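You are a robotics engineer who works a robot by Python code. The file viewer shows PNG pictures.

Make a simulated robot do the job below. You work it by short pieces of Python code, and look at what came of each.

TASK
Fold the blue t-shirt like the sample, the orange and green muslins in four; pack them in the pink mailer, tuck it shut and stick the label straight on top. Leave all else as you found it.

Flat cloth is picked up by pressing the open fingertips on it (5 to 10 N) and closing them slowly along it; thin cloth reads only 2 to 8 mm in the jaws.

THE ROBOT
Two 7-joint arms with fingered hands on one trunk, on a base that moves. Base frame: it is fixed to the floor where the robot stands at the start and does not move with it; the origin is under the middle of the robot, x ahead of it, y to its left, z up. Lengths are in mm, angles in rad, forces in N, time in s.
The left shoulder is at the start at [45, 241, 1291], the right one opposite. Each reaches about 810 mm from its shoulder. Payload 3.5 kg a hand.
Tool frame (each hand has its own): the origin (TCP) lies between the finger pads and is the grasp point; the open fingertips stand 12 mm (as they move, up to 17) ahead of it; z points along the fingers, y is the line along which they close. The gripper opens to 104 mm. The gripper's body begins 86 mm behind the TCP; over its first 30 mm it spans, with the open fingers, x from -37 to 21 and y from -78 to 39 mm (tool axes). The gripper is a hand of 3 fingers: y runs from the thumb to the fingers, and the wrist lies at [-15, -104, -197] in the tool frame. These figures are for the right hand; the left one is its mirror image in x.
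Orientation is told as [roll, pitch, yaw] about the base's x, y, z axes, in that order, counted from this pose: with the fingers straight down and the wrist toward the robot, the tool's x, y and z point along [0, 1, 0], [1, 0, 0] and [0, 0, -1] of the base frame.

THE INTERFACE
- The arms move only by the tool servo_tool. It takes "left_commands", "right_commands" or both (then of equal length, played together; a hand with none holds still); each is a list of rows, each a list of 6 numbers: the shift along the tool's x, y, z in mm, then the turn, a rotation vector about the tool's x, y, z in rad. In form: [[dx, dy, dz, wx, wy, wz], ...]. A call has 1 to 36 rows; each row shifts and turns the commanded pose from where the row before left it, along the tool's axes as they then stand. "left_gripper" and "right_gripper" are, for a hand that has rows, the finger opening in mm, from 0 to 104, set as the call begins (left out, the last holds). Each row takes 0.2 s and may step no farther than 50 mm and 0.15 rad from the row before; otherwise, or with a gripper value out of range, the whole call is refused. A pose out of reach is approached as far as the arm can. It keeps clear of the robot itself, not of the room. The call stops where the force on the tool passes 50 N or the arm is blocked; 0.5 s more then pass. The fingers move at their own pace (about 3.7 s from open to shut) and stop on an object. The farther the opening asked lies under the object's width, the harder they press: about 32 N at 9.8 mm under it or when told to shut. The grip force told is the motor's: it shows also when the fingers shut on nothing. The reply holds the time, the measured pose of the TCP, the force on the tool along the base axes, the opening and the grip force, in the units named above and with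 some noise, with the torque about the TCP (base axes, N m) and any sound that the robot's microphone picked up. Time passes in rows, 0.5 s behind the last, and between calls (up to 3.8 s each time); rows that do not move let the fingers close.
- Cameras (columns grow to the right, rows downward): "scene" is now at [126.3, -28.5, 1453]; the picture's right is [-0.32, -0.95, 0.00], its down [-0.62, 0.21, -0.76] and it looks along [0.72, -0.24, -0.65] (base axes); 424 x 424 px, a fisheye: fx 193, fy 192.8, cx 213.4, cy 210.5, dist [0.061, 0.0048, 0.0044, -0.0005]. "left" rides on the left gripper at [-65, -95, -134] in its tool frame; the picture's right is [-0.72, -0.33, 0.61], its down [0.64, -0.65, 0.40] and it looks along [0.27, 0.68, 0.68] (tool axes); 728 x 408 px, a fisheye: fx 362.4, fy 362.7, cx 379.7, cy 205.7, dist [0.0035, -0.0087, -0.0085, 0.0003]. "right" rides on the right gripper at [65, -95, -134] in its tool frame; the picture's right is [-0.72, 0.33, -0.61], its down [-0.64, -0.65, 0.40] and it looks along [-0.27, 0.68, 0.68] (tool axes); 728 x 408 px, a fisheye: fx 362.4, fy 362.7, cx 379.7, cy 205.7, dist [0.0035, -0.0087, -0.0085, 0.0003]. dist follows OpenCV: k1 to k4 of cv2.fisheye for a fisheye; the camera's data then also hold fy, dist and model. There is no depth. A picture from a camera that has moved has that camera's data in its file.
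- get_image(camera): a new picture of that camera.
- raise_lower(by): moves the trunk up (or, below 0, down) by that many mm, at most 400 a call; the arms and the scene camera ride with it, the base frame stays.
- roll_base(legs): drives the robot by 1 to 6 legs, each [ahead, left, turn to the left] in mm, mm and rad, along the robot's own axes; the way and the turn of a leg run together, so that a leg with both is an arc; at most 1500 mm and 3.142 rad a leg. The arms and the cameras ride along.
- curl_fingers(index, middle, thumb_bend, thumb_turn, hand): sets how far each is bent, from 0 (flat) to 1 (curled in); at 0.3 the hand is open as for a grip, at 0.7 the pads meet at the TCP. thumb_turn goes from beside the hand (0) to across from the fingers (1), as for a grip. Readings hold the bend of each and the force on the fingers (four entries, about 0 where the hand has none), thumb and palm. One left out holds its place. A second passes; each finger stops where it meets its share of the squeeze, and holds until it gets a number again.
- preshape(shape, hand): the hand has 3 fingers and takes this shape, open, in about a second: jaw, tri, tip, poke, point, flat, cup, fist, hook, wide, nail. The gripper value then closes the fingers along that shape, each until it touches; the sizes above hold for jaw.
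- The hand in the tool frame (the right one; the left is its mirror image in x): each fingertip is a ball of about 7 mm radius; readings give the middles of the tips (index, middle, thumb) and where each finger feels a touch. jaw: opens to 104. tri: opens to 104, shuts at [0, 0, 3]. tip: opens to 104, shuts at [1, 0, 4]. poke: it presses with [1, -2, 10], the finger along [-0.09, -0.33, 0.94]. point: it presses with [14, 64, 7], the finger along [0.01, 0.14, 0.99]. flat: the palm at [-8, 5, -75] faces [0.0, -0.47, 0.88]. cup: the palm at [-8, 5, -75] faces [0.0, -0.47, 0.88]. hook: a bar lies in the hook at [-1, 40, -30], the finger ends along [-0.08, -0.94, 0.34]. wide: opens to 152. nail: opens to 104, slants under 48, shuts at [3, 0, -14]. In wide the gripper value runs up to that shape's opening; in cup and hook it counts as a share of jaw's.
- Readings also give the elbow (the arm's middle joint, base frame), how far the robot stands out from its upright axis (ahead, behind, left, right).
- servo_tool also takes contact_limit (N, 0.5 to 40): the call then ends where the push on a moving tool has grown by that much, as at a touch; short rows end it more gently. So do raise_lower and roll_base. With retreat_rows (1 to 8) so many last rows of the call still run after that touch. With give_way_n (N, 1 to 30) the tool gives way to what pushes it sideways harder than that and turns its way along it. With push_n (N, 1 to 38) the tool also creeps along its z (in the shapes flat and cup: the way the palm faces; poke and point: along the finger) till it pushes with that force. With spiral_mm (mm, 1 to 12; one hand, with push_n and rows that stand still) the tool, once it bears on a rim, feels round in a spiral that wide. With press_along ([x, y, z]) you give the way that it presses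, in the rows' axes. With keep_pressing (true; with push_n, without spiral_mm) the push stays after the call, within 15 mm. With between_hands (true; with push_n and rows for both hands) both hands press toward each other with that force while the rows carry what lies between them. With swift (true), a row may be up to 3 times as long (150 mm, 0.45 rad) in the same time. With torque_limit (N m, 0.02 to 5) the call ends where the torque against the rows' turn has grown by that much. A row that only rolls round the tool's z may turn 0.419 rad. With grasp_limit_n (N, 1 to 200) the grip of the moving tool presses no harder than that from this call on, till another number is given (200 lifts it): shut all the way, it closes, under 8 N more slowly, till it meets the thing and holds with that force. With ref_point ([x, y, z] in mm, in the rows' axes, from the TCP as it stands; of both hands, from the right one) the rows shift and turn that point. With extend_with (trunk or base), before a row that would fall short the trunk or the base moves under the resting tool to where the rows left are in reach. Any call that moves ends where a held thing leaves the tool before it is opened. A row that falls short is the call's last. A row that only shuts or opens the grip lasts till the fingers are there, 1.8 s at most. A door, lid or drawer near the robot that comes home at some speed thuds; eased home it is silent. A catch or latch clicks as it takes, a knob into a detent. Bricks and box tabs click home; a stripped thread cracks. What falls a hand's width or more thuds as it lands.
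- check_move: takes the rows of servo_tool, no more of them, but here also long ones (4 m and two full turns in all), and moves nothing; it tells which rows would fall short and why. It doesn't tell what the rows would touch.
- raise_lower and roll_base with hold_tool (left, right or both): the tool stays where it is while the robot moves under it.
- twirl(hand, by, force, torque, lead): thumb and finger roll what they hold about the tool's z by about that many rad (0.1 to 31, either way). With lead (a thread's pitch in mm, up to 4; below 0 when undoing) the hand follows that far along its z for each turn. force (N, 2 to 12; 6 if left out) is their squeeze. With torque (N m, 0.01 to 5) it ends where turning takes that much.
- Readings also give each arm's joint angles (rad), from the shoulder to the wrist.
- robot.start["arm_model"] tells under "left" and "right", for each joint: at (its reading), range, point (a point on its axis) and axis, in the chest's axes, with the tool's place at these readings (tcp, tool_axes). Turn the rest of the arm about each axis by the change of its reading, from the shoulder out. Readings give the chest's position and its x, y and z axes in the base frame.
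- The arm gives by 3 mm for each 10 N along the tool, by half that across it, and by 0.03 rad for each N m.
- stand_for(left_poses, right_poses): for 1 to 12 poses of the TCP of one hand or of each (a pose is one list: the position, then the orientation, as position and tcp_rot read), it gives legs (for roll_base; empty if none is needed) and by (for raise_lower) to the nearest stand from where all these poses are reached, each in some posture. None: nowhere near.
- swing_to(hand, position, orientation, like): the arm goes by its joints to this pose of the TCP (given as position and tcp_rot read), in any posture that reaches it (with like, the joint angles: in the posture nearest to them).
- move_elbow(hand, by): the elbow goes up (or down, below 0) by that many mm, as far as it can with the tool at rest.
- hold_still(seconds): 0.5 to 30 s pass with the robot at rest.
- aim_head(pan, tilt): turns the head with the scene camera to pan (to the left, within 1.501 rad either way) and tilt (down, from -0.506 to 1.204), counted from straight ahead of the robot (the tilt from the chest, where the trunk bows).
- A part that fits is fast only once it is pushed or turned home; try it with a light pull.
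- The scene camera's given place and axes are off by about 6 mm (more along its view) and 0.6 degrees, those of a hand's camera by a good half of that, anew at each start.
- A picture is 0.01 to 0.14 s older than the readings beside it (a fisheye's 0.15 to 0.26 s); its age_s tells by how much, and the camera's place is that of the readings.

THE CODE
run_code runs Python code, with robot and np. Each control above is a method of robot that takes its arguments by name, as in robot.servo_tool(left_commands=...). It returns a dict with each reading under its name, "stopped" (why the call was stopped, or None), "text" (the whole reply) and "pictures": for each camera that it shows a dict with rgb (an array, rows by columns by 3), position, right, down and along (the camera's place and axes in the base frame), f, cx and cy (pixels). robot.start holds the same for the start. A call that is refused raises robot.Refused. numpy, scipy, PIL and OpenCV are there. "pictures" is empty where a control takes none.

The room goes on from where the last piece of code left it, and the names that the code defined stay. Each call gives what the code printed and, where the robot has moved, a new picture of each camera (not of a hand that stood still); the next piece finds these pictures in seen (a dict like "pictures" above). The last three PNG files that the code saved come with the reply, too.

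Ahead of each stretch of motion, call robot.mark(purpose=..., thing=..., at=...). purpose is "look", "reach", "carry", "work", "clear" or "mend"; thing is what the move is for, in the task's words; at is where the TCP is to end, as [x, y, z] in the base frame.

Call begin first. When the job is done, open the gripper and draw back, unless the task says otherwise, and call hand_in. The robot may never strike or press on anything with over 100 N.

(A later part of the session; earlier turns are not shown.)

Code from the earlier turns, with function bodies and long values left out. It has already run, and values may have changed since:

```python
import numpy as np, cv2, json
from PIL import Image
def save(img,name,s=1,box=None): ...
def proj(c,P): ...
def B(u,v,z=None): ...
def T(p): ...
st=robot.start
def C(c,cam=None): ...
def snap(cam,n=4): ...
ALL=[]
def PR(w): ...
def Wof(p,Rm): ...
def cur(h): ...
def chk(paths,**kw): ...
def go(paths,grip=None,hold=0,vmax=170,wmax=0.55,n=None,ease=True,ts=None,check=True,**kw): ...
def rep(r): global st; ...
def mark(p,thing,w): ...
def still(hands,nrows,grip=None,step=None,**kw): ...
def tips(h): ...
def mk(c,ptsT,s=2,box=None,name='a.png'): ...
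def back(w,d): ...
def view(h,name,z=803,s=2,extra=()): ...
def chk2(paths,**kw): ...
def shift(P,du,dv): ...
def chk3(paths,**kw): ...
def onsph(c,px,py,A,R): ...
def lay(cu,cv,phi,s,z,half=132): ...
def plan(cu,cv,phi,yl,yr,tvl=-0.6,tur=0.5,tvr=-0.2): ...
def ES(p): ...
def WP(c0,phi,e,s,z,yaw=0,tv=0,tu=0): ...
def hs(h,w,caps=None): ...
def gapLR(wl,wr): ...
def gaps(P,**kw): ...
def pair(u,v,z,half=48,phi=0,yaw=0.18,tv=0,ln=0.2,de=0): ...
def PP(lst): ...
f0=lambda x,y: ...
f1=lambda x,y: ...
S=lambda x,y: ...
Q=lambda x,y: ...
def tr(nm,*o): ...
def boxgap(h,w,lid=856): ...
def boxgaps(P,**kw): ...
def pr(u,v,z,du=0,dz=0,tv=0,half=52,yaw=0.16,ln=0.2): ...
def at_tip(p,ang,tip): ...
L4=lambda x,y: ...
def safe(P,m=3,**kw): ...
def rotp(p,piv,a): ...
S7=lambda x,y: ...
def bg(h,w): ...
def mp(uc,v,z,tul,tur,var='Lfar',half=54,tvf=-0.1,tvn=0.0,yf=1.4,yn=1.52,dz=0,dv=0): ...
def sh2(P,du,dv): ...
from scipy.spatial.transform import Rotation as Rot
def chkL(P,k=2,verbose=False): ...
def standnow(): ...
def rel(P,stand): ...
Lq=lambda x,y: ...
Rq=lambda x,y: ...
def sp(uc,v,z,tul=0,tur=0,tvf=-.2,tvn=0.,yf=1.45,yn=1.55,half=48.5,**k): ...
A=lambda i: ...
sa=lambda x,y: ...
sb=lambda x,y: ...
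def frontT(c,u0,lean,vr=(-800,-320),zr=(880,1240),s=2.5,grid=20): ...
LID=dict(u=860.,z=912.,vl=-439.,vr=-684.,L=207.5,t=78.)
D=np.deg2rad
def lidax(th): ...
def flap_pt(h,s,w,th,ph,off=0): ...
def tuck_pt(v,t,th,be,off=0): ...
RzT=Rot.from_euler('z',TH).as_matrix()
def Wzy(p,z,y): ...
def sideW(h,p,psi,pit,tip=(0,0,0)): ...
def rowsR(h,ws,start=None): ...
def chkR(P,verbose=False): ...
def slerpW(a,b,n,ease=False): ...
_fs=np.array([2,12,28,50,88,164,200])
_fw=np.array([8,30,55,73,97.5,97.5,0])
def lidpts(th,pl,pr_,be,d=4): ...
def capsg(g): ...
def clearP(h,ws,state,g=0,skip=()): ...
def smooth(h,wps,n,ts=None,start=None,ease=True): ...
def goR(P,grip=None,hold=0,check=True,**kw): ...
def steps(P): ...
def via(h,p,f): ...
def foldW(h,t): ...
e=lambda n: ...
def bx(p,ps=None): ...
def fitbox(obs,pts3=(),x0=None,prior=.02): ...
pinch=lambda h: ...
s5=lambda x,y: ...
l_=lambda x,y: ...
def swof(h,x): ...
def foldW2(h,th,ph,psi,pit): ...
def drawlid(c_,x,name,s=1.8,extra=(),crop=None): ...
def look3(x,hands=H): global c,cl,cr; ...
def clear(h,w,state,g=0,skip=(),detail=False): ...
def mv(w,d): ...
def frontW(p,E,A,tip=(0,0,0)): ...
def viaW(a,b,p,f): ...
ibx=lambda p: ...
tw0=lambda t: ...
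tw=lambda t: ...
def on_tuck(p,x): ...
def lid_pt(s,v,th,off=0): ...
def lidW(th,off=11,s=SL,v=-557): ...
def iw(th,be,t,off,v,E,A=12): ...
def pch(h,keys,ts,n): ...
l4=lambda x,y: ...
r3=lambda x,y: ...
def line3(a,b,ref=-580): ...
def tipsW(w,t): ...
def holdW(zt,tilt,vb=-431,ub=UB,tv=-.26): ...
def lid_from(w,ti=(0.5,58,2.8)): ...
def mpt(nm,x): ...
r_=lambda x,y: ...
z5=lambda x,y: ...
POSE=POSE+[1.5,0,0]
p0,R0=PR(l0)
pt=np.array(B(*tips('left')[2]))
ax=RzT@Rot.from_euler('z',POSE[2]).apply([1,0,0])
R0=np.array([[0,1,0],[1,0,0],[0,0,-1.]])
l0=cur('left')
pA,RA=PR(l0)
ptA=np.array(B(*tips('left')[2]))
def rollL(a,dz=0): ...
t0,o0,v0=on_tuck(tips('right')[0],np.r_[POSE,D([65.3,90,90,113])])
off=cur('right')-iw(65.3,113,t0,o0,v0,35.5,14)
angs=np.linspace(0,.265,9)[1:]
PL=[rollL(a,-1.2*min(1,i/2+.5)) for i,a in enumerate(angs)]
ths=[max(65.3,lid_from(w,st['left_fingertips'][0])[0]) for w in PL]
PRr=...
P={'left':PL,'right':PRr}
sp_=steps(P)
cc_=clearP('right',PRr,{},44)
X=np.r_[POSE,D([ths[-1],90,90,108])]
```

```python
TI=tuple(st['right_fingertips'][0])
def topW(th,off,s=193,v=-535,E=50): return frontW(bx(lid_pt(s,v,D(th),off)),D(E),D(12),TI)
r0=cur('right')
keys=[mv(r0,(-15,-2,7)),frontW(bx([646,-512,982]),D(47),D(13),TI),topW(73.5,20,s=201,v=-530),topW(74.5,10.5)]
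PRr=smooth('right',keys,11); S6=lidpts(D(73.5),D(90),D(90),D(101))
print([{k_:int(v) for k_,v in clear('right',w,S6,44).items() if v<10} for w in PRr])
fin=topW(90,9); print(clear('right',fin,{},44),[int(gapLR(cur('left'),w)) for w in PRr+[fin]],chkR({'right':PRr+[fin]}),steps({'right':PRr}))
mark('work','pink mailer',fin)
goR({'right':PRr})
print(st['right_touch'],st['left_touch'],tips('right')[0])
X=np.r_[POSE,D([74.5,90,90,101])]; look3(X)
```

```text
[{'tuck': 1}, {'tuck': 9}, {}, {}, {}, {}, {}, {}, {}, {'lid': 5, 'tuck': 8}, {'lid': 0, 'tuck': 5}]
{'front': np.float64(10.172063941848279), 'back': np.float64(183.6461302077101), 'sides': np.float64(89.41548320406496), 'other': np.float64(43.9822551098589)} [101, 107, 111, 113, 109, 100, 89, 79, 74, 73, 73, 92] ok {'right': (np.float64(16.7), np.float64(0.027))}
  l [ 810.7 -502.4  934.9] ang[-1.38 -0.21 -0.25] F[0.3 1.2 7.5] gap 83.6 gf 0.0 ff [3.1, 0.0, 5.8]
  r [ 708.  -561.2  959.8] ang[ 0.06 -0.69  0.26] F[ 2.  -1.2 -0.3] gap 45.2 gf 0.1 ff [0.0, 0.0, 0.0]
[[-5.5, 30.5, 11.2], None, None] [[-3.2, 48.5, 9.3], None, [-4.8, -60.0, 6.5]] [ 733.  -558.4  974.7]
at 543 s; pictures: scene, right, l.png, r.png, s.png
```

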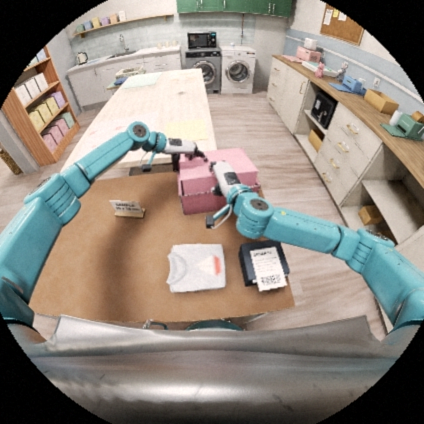

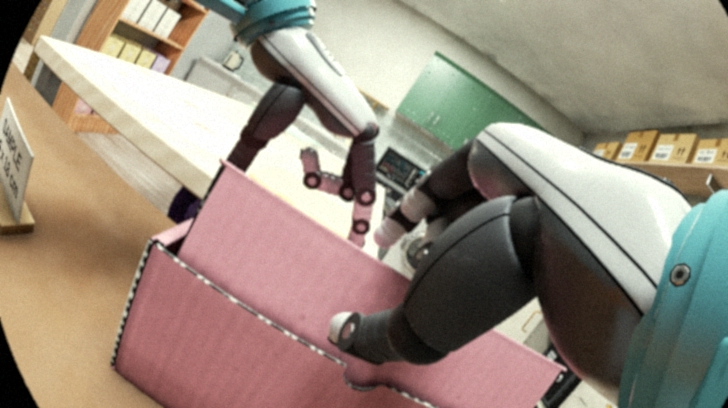

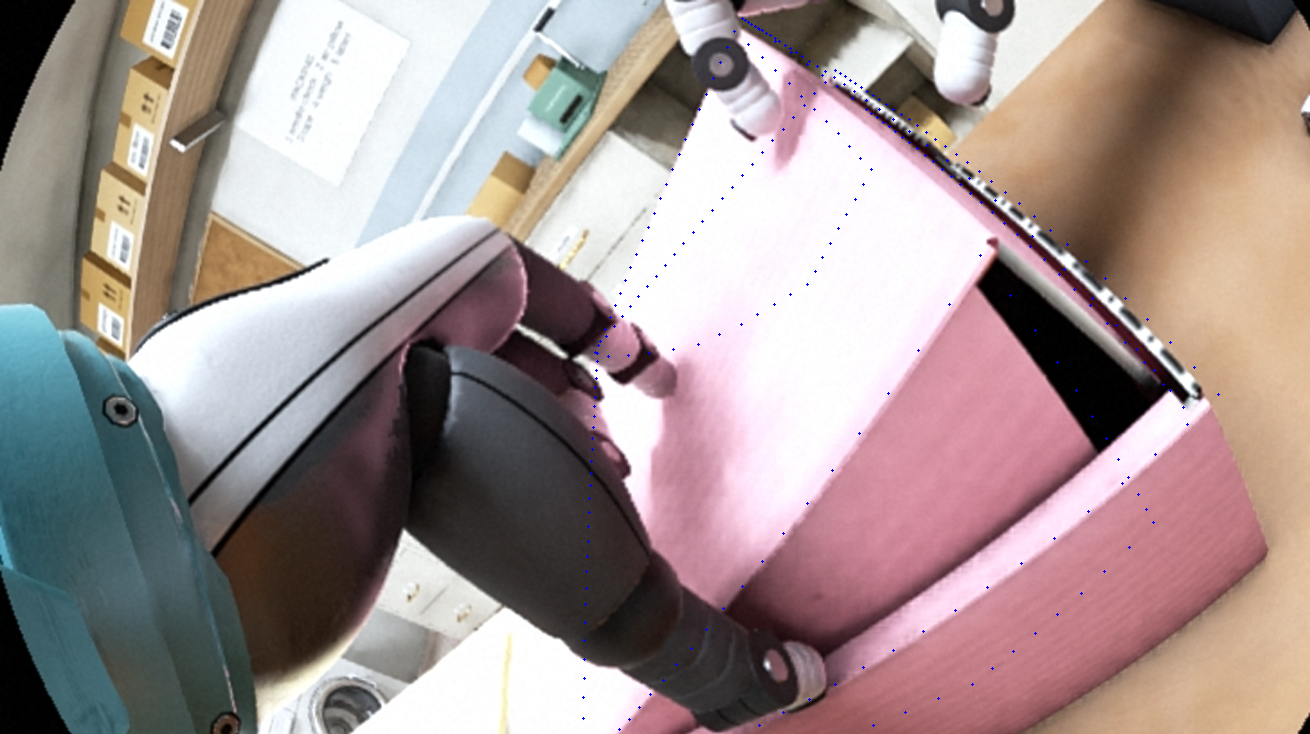

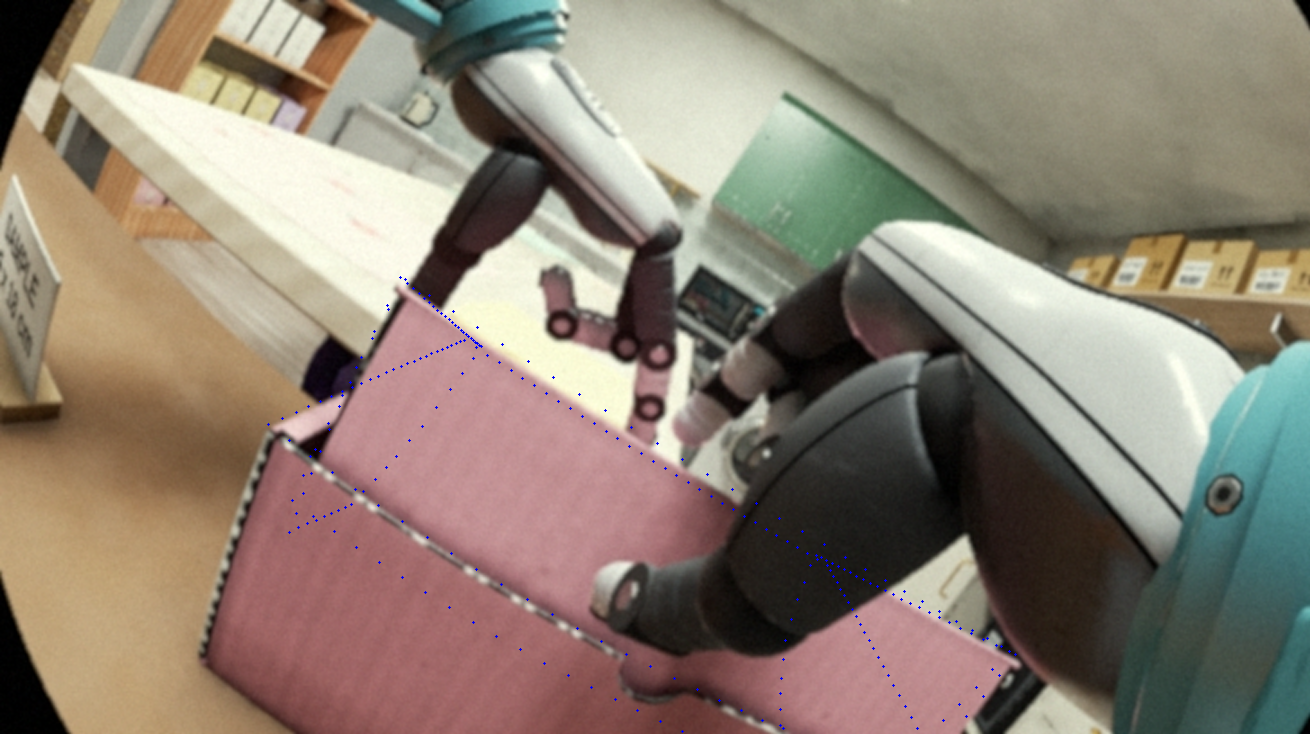

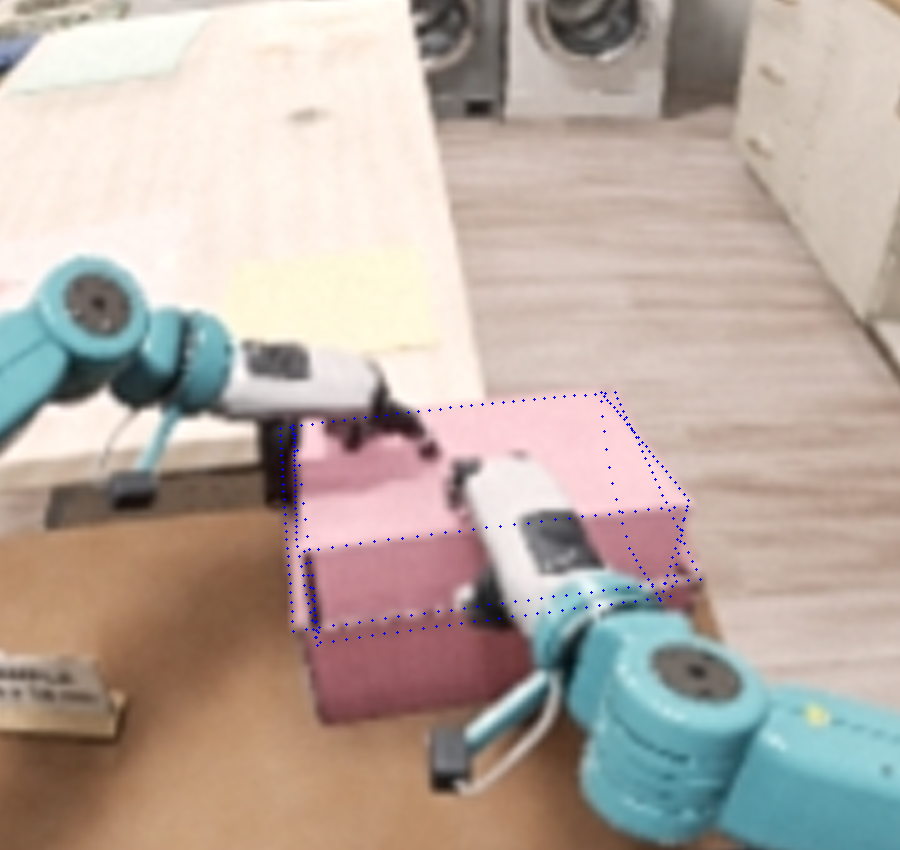

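```python
import inspect
print(POSE, LID, TI)
print(cur('left'),cur('right'))
```

```text
[ 56.9837 -17.1401   0.0773] {'u': 860.0, 'z': 912.0, 'vl': -439.0, 'vr': -684.0, 'L': 207.5, 't': 78.0} (0.1, 28.7, 4.1)
[ 810.7389 -502.3617  934.9      -1.3785   -0.2123   -0.2496] [ 708.0377 -561.2364  959.8       0.0609   -0.6859    0.2582]
at 543 s; pictures: none, as the robot has not moved
```

```python
cl=snap('left',2); cr=snap('right',2); c=snap('scene',3)
save(cl['rgb'],'l.png',1.6); save(cr['rgb'],'r.png',1.6); save(c['rgb'],'s.png',2.5)
print(tips('left'),tips('right'))
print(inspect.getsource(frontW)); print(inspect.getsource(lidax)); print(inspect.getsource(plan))
```

```text
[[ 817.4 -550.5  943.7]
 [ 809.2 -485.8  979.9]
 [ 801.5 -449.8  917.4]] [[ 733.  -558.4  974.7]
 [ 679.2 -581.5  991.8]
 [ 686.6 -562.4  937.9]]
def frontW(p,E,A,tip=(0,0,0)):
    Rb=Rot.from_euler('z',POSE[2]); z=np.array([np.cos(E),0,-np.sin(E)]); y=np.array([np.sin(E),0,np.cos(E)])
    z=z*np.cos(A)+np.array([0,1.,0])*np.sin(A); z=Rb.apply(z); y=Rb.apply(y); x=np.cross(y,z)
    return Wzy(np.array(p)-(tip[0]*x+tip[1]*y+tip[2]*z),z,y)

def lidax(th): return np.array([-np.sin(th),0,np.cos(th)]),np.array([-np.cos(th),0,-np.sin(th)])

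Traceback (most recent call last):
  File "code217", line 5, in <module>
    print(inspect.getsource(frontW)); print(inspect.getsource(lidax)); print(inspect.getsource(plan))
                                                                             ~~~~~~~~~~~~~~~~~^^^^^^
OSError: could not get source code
at 547 s; pictures: l.png, r.png, s.png
```

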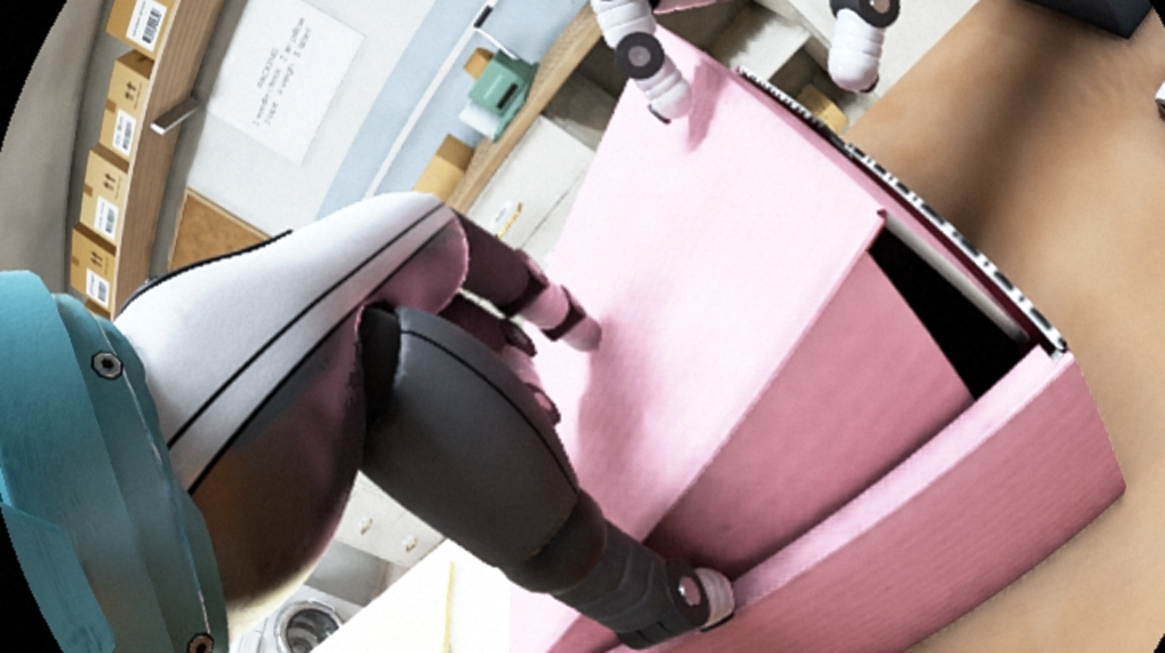

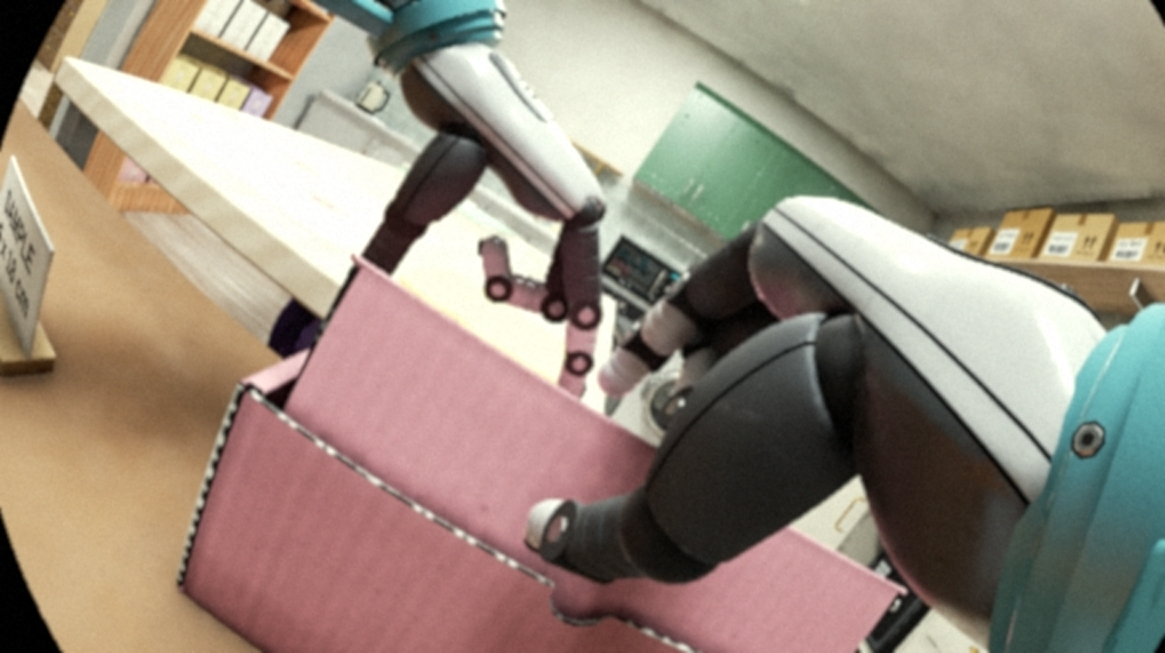

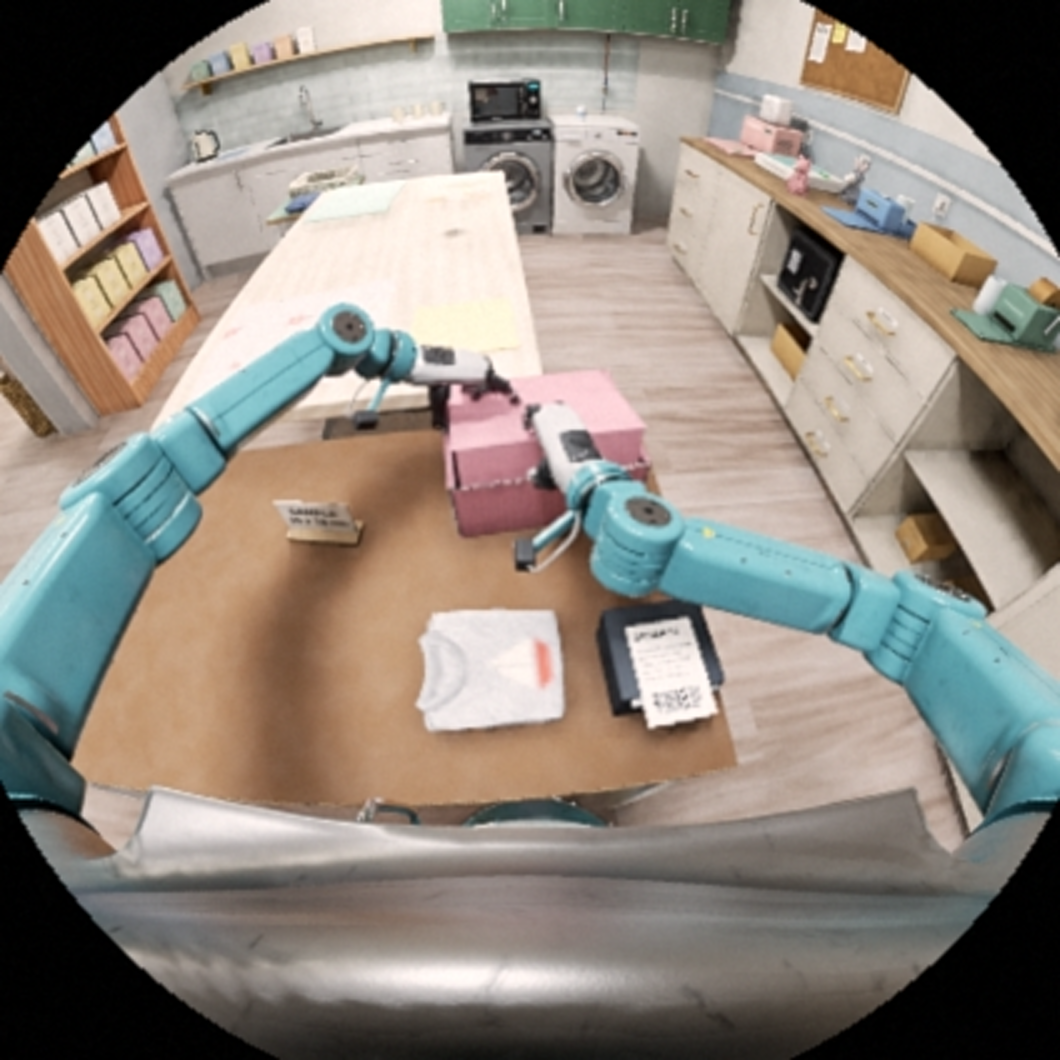

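```python
N=12
ths=np.linspace(74.5,90,N+1)[1:]
PRr=[topW(t,10.5-1.5*min(1,(t-74.5)/4)) for t in ths]
endL=(812,-570,946,-1.50,-0.21,0.0)
PLl=pch('left',[(810,-502,953,-1.39,-0.21,-0.12),(811,-525,955,-1.44,-0.21,-0.04),endL],[0,0.33,0.62,1],N)
print(chkR({'left':PLl,'right':PRr}))
print([int(gapLR(a,b)) for a,b in zip(PLl,PRr)])
tl=[np.array(t) for t in st['left_fingertips']]
for w,t in zip(PLl,ths):
    pi_,pt_=[ibx(tipsW(w,tl[k])) for k in (0,2)]
    lz=lambda p:912+(860-p[0])/np.tan(D(t))
    print(round(t,1),pi_.round(0),round(pi_[2]-lz(pi_),1),pt_.round(0),round(pt_[2]-lz(pt_),1))
print(np.round(PRr[-1],2), ibx(tipsW(PRr[-1],st['right_fingertips'][2])), ibx(tipsW(PRr[-1],st['right_fingertips'][1])))
```

```text
ok
[76, 79, 81, 82, 82, 81, 80, 81, 81, 83, 80, 77]
75.8 [ 763. -534.  948.] 11.7 [ 754. -431.  926.] -13.1
77.1 [ 763. -534.  952.] 17.9 [ 753. -431.  933.] -3.4
78.4 [ 763. -534.  955.] 22.8 [ 753. -430.  939.] 4.9
79.7 [ 763. -534.  956.] 25.8 [ 753. -430.  943.] 11.0
81.0 [ 762. -537.  955.] 27.5 [ 753. -433.  945.] 16.0
82.2 [ 762. -545.  954.] 29.0 [ 754. -440.  947.] 20.7
83.5 [ 761. -553.  954.] 30.3 [ 754. -448.  949.] 24.8
84.8 [ 760. -562.  953.] 31.6 [ 754. -457.  950.] 28.0
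86.1 [ 759. -570.  951.] 32.0 [ 754. -465.  949.] 30.1
87.4 [ 758. -580.  948.] 31.7 [ 755. -475.  948.] 31.3
88.7 [ 757. -591.  945.] 30.9 [ 755. -485.  946.] 31.6
90.0 [ 755. -602.  942.] 29.7 [ 755. -497.  943.] 31.1
[ 697.8  -562.01  905.61    0.06   -0.68    0.26] [ 620.9853 -535.4243  883.7394] [ 612.1692 -553.9948  937.6506]
at 549 s; pictures: scene
```

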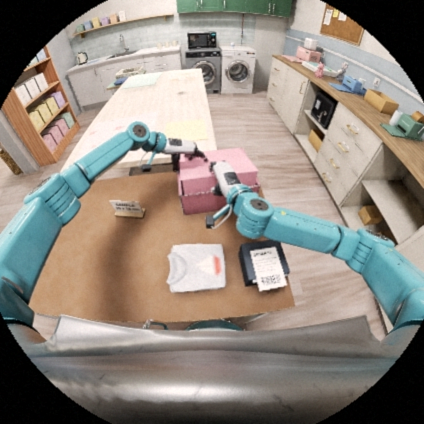

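```python
endL=(812,-574,938,-1.50,-0.21,0.0)
PLl=pch('left',[(810,-499,952,-1.39,-0.21,-0.13),(811,-522,953,-1.44,-0.21,-0.04),endL],[0,0.33,0.62,1],N)
mark('work','pink mailer lid',PRr[-1])
r=goR({'left':PLl,'right':PRr},hold=2,contact_limit=15)
print(tips('left'),tips('right'))
cl=snap('left',2); cr=snap('right',2); c=snap('scene',3)
save(cl['rgb'],'l.png',1.6); save(cr['rgb'],'r.png',1.6); save(c['rgb'],'s.png',5,box=(130,110,310,300))
```

```text
l [ 811.2 -573.5  933.7] ang[-1.5  -0.21  0.  ] F[-0.4  0.7 -0.3] gap 98.8 gf 0.1 ff [0.0, 0.0, 0.1]
  r [ 698.3 -562.3  905.5] ang[ 0.06 -0.69  0.26] F[ 1.8 -1.6  1.7] gap 44.5 gf 0.1 ff [1.6, 0.1, 0.1]
[[ 815.1 -631.8  932.6]
 [ 809.8 -569.5  981.5]
 [ 806.4 -514.   931. ]] [[ 722.1 -558.6  921.5]
 [ 669.4 -582.6  937.5]
 [ 676.9 -563.5  883.6]]
at 554 s; pictures: scene, right, left, l.png, r.png, s.png
```

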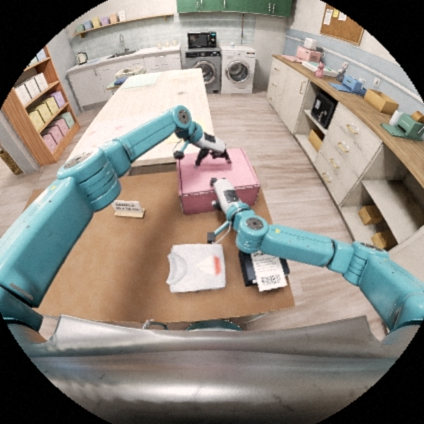

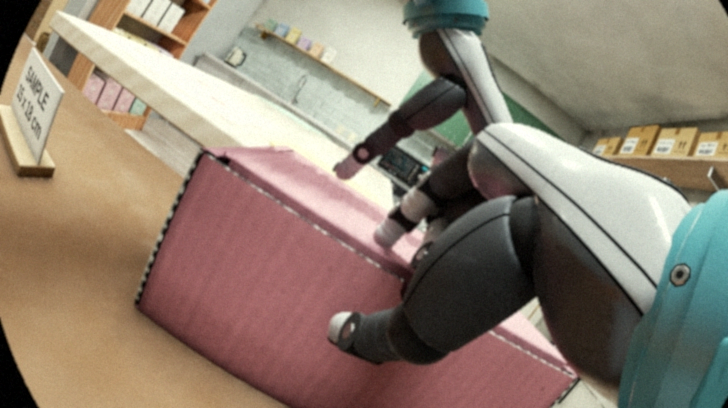

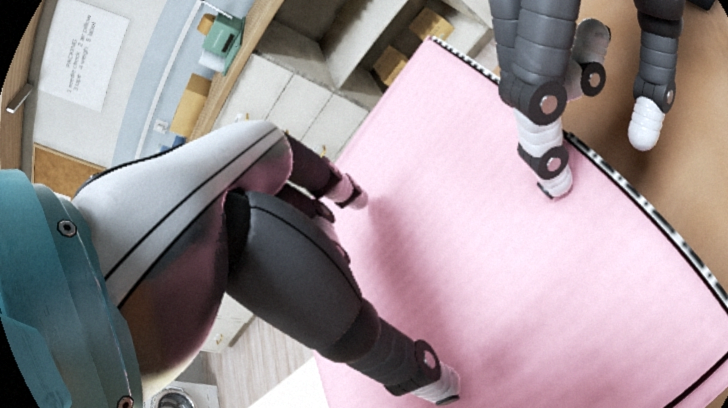

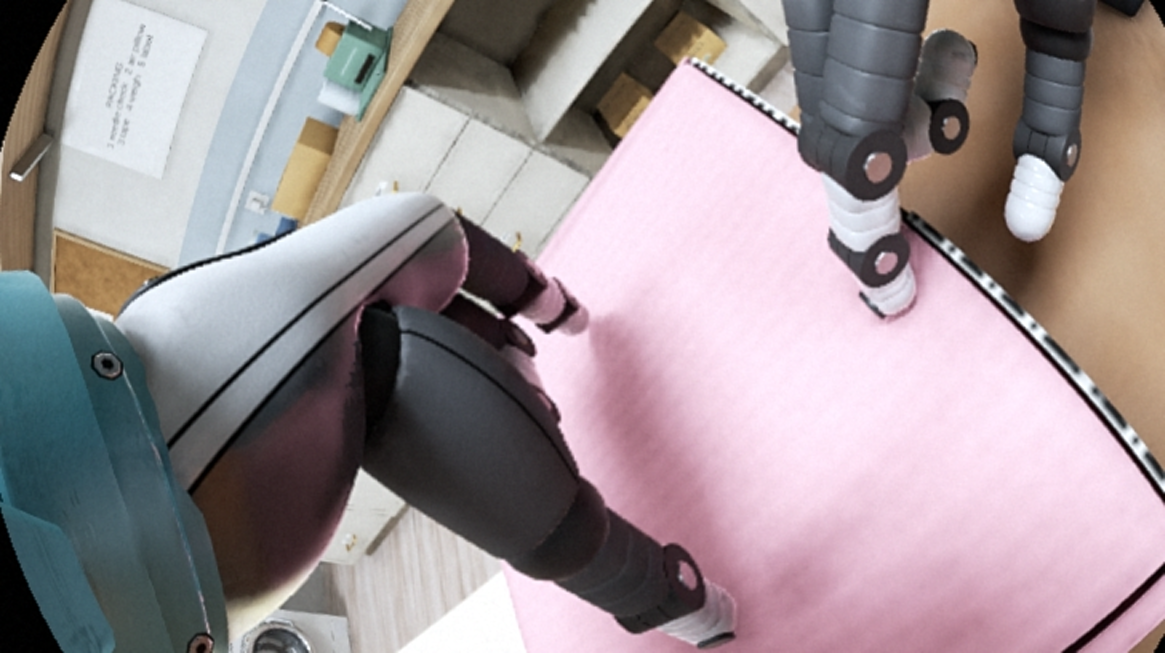

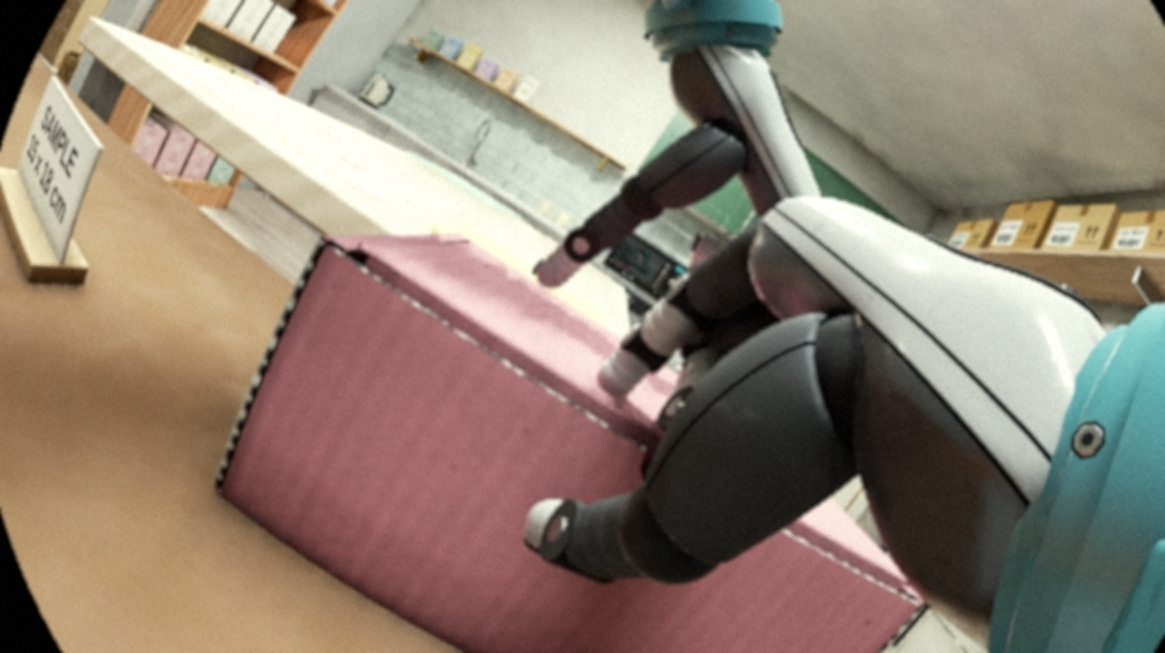

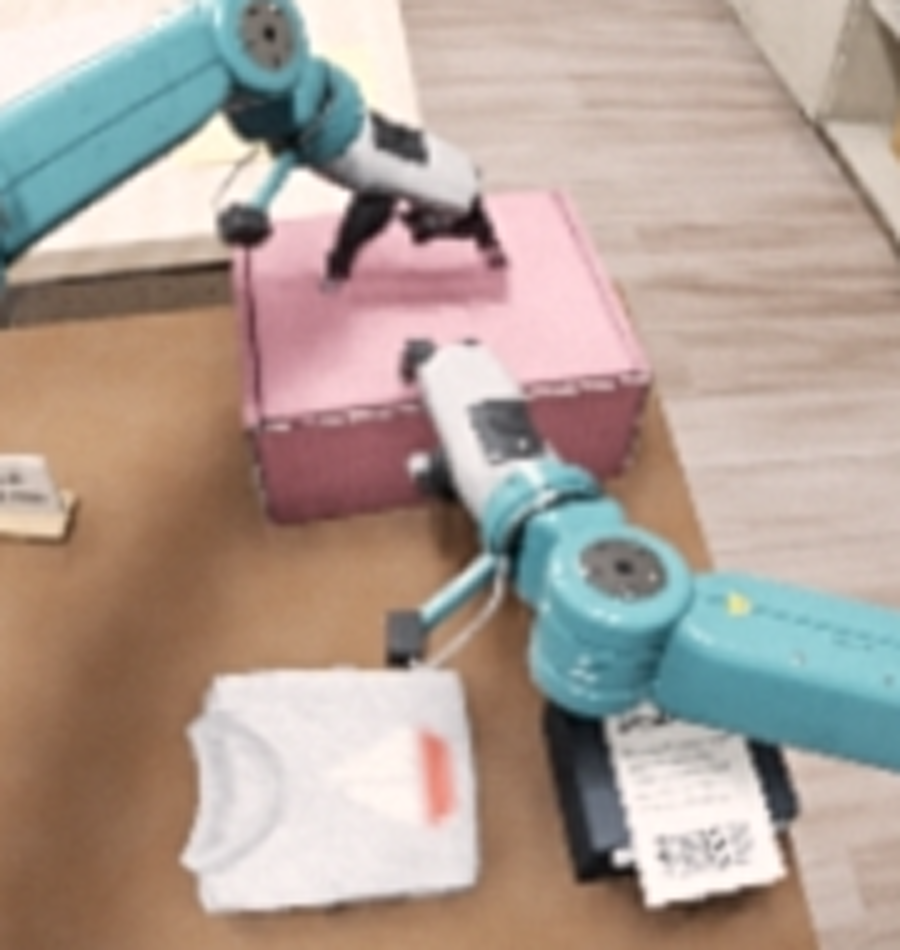

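```python
w=cur('right'); w2=mv(w,(0,0,-7))
mark('work','pink mailer lid',w2)
r=goR({'right':slerpW(w,w2,5)},hold=2,contact_limit=8)
print(r['text'][:1500])
print(tips('right'))
cl=snap('left',2); cr=snap('right',2)
save(cl['rgb'],'l.png',1.6); save(cr['rgb'],'r.png',1.6)
```

```text
l [ 812.  -573.7  933.9] ang[-1.5  -0.21  0.  ] F[-0.1  0.5 -0.5] gap 98.8 gf 0.0 ff [0.0, 0.0, 0.0]
  r [ 698.1 -562.3  898.6] ang[ 0.06 -0.69  0.26] F[ 1.5 -1.   1.2] gap 43.3 gf 0.1 ff [0.9, 0.0, 0.0]
time_s: 555.8
left_position: [965.7, -236.4, 933.9]
left_tcp_rot: [0.209, -0.012, -1.126]
left_ft_force: [-0.3, 0.4, -0.5]
left_mean force: [-0.49, 0.44, -0.5]
left_torque: [-0.05, -0.04, 0.02]
left_finger_gap: 98.8
left_finger_force: 0.0
left_shape: tip
left_bend: [0.3, 0.93, 0.34, 0.97]
left_finger forces: [0.0, 0.0, 0.1, 0.0, 0.0, 0.0]
left_fingertips: [[-0.5, 58.4, 1.7], [8.8, -3.5, -47.0], [-1.1, -59.7, 1.8]]
left_joint angles: [1.482, -0.002, -1.382, 0.513, 1.785, -0.958, -1.143]
left_elbow: [620.0, -116.0, 1161.0]
right_position: [855.5, -267.5, 898.6]
right_tcp_rot: [0.211, -0.7, 0.452]
right_ft_force: [1.8, -0.4, 1.2]
right_mean force: [1.75, -0.42, 1.37]
right_torque: [-0.03, 0.12, 0.3]
right_finger_gap: 43.3
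right_finger_force: 0.1
right_shape: tip
right_bend: [0.53, 0.93, 0.52, 1.0]
right_finger forces: [0.9, 0.0, 0.1, 0.0, 0.0, 0.0]
right_fingertips: [[-0.4, 29.0, 4.1], [-8.5, -2.6, -46.8], [-0.1, -30.5, 3.0]]
right_touch: [[-0.9, 25.7, 9.1], -, -]
right_joint angles: [0.808, 0.449, -1.34, 1.794, -0.55, -0.927, 1.6]
right_elbow: [669.0, -683.0, 1003.0]
right joints allow a turn about the tool's z of: [1.571, -5.76]
trunk travel left (down, up): [-314.0, 440.0]
robot x, y, heading: [331.9, -421.0, 0.281]
stands out: [680.0, 240.0, 300.0, 410.0]
chest position: [375.4, -407.8, 1219.7]
chest axes: [[0.9543, 0.2754, -0.1165], [-0.2773, 0.9608, 0.0], [0.1119, 0.0323, 0.9932]]
head pan, tilt: [-0.002, 0.949]
[[ 722.8 -559.9  914.2]
 [ 669.2 -582.6  930.6]
 [ 676.7 -563.4  876.7]]
at 556 s; pictures: scene, right, l.png, r.png
```

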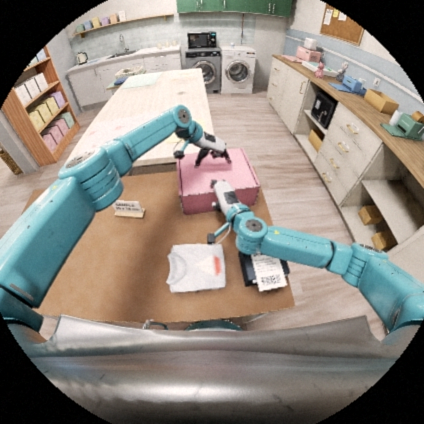

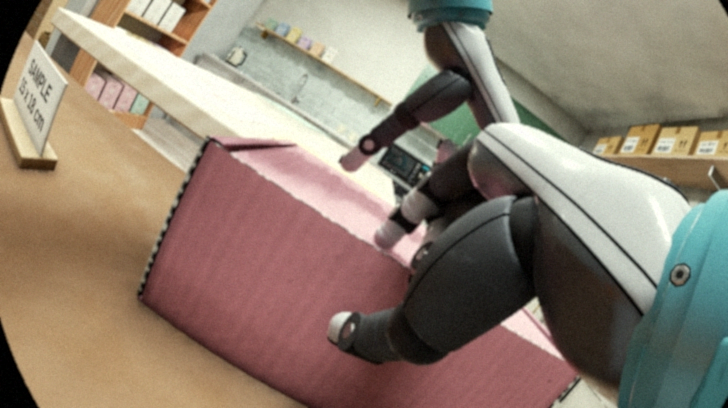

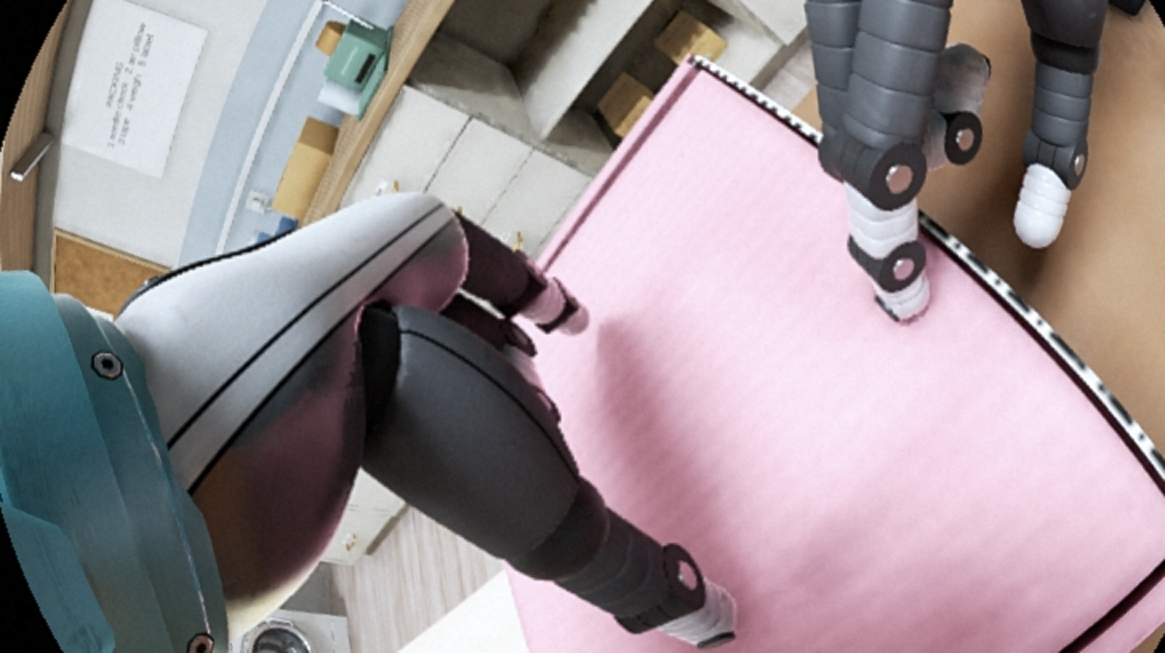

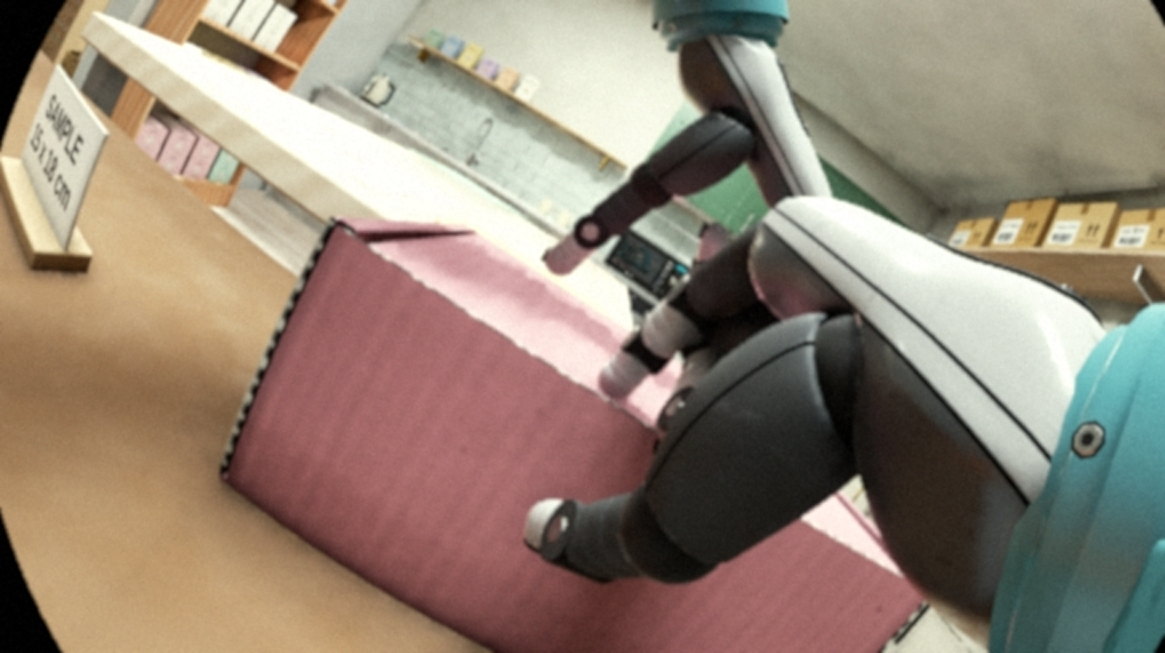

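```python
print(_fs,_fw,len(ALL))
Lc=np.array(B(440,-680,882))
res=[]
for i,a in enumerate(ALL):
    cc=C(a); q=proj(cc,Lc); h_,w_=cc['rgb'].shape[:2]
    pos=np.array(a['position']); d=np.linalg.norm(pos-Lc)
    ang=np.degrees(np.arccos(np.dot((Lc-pos)/d,np.array(a['along']))))
    if 10<q[0]<w_-10 and 10<q[1]<h_-10 and ang<70:
        res.append((i,a.get('cam'),int(d),T(pos).round(0).tolist(),np.round(q).tolist()))
last=None
for x in res:
    if last is None or x[1]!='scene' or np.linalg.norm(np.array(x[3])-last)>25: print(x)
    if x[1]=='scene': last=np.array(x[3])
```

```text
[  2  12  28  50  88 164 200] [ 8.  30.  55.  73.  97.5 97.5  0. ] 330
(57, 'scene', 644, [242.0, -295.0, 1360.0], [339.0, 250.0])
(88, 'scene', 685, [141.0, -290.0, 1360.0], [332.0, 224.0])
(103, 'scene', 759, [298.0, -107.0, 1360.0], [387.0, 261.0])
(192, 'scene', 526, [285.0, -524.0, 1361.0], [272.0, 271.0])
(201, 'left', 471, [604.0, -312.0, 1127.0], [695.0, 19.0])
(203, 'left', 471, [604.0, -312.0, 1127.0], [695.0, 19.0])
(207, 'left', 471, [604.0, -312.0, 1127.0], [695.0, 20.0])
(210, 'left', 471, [604.0, -312.0, 1127.0], [695.0, 20.0])
(212, 'scene', 621, [156.0, -404.0, 1361.0], [302.0, 229.0])
(224, 'scene', 525, [289.0, -525.0, 1361.0], [272.0, 272.0])
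(294, 'left', 426, [671.0, -487.0, 1184.0], [670.0, 45.0])
at 556 s; pictures: none, as the robot has not moved
```

```python
def crop_at(cc,P,half,s):
    q=proj(cc,np.array(B(*P))); x0=int(q[0]-half); y0=int(q[1]-half)
    im=cv2.copyMakeBorder(np.ascontiguousarray(cc['rgb']),200,200,200,200,cv2.BORDER_CONSTANT)
    im=im[y0+200:y0+200+2*half,x0+200:x0+200+2*half]
    return cv2.resize(im,None,fx=s,fy=s,interpolation=cv2.INTER_CUBIC),(x0,y0)
sc=[(i,T(np.array(a['position'])).round(0)) for i,a in enumerate(ALL) if a.get('cam') in('scene',None)]
last=None
for i,p in sc:
    if last is None or np.linalg.norm(p-last)>25: print(i,p,ALL[i].get('cam'),proj(C(ALL[i]),Lc).round())
    last=p
ims=[]
for i in (88,192,212,len(ALL)-3):
    im,o=crop_at(C(ALL[i]),(450,-680,870),40,7); ims.append(im); print(i,o,ALL[i].get('cam'))
Image.fromarray(np.vstack([np.hstack(ims[:2]),np.hstack(ims[2:])])).save('a.png')
im,o=crop_at(C(ALL[294]),(450,-680,870),80,6); Image.fromarray(im).save('b.png')
im,o=crop_at(C(ALL[201]),(450,-680,870),80,6); Image.fromarray(im).save('c.png')
```

```text
2 [ 294.  123. 1359.] scene [425. 255.]
57 [ 242. -295. 1360.] scene [339. 250.]
88 [ 141. -290. 1360.] scene [332. 224.]
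103 [ 298. -107. 1360.] scene [387. 261.]
192 [ 285. -524. 1361.] scene [272. 271.]
212 [ 156. -404. 1361.] scene [302. 229.]
224 [ 289. -525. 1361.] scene [272. 272.]
238 [ 248.  217. 1360.] scene [431. 241.]
243 [ 298. -526. 1360.] scene [266. 271.]
88 (289, 182) scene
192 (230, 228) scene
212 (260, 187) scene
327 (224, 228) scene
at 556 s; pictures: a.png, b.png, c.png
```

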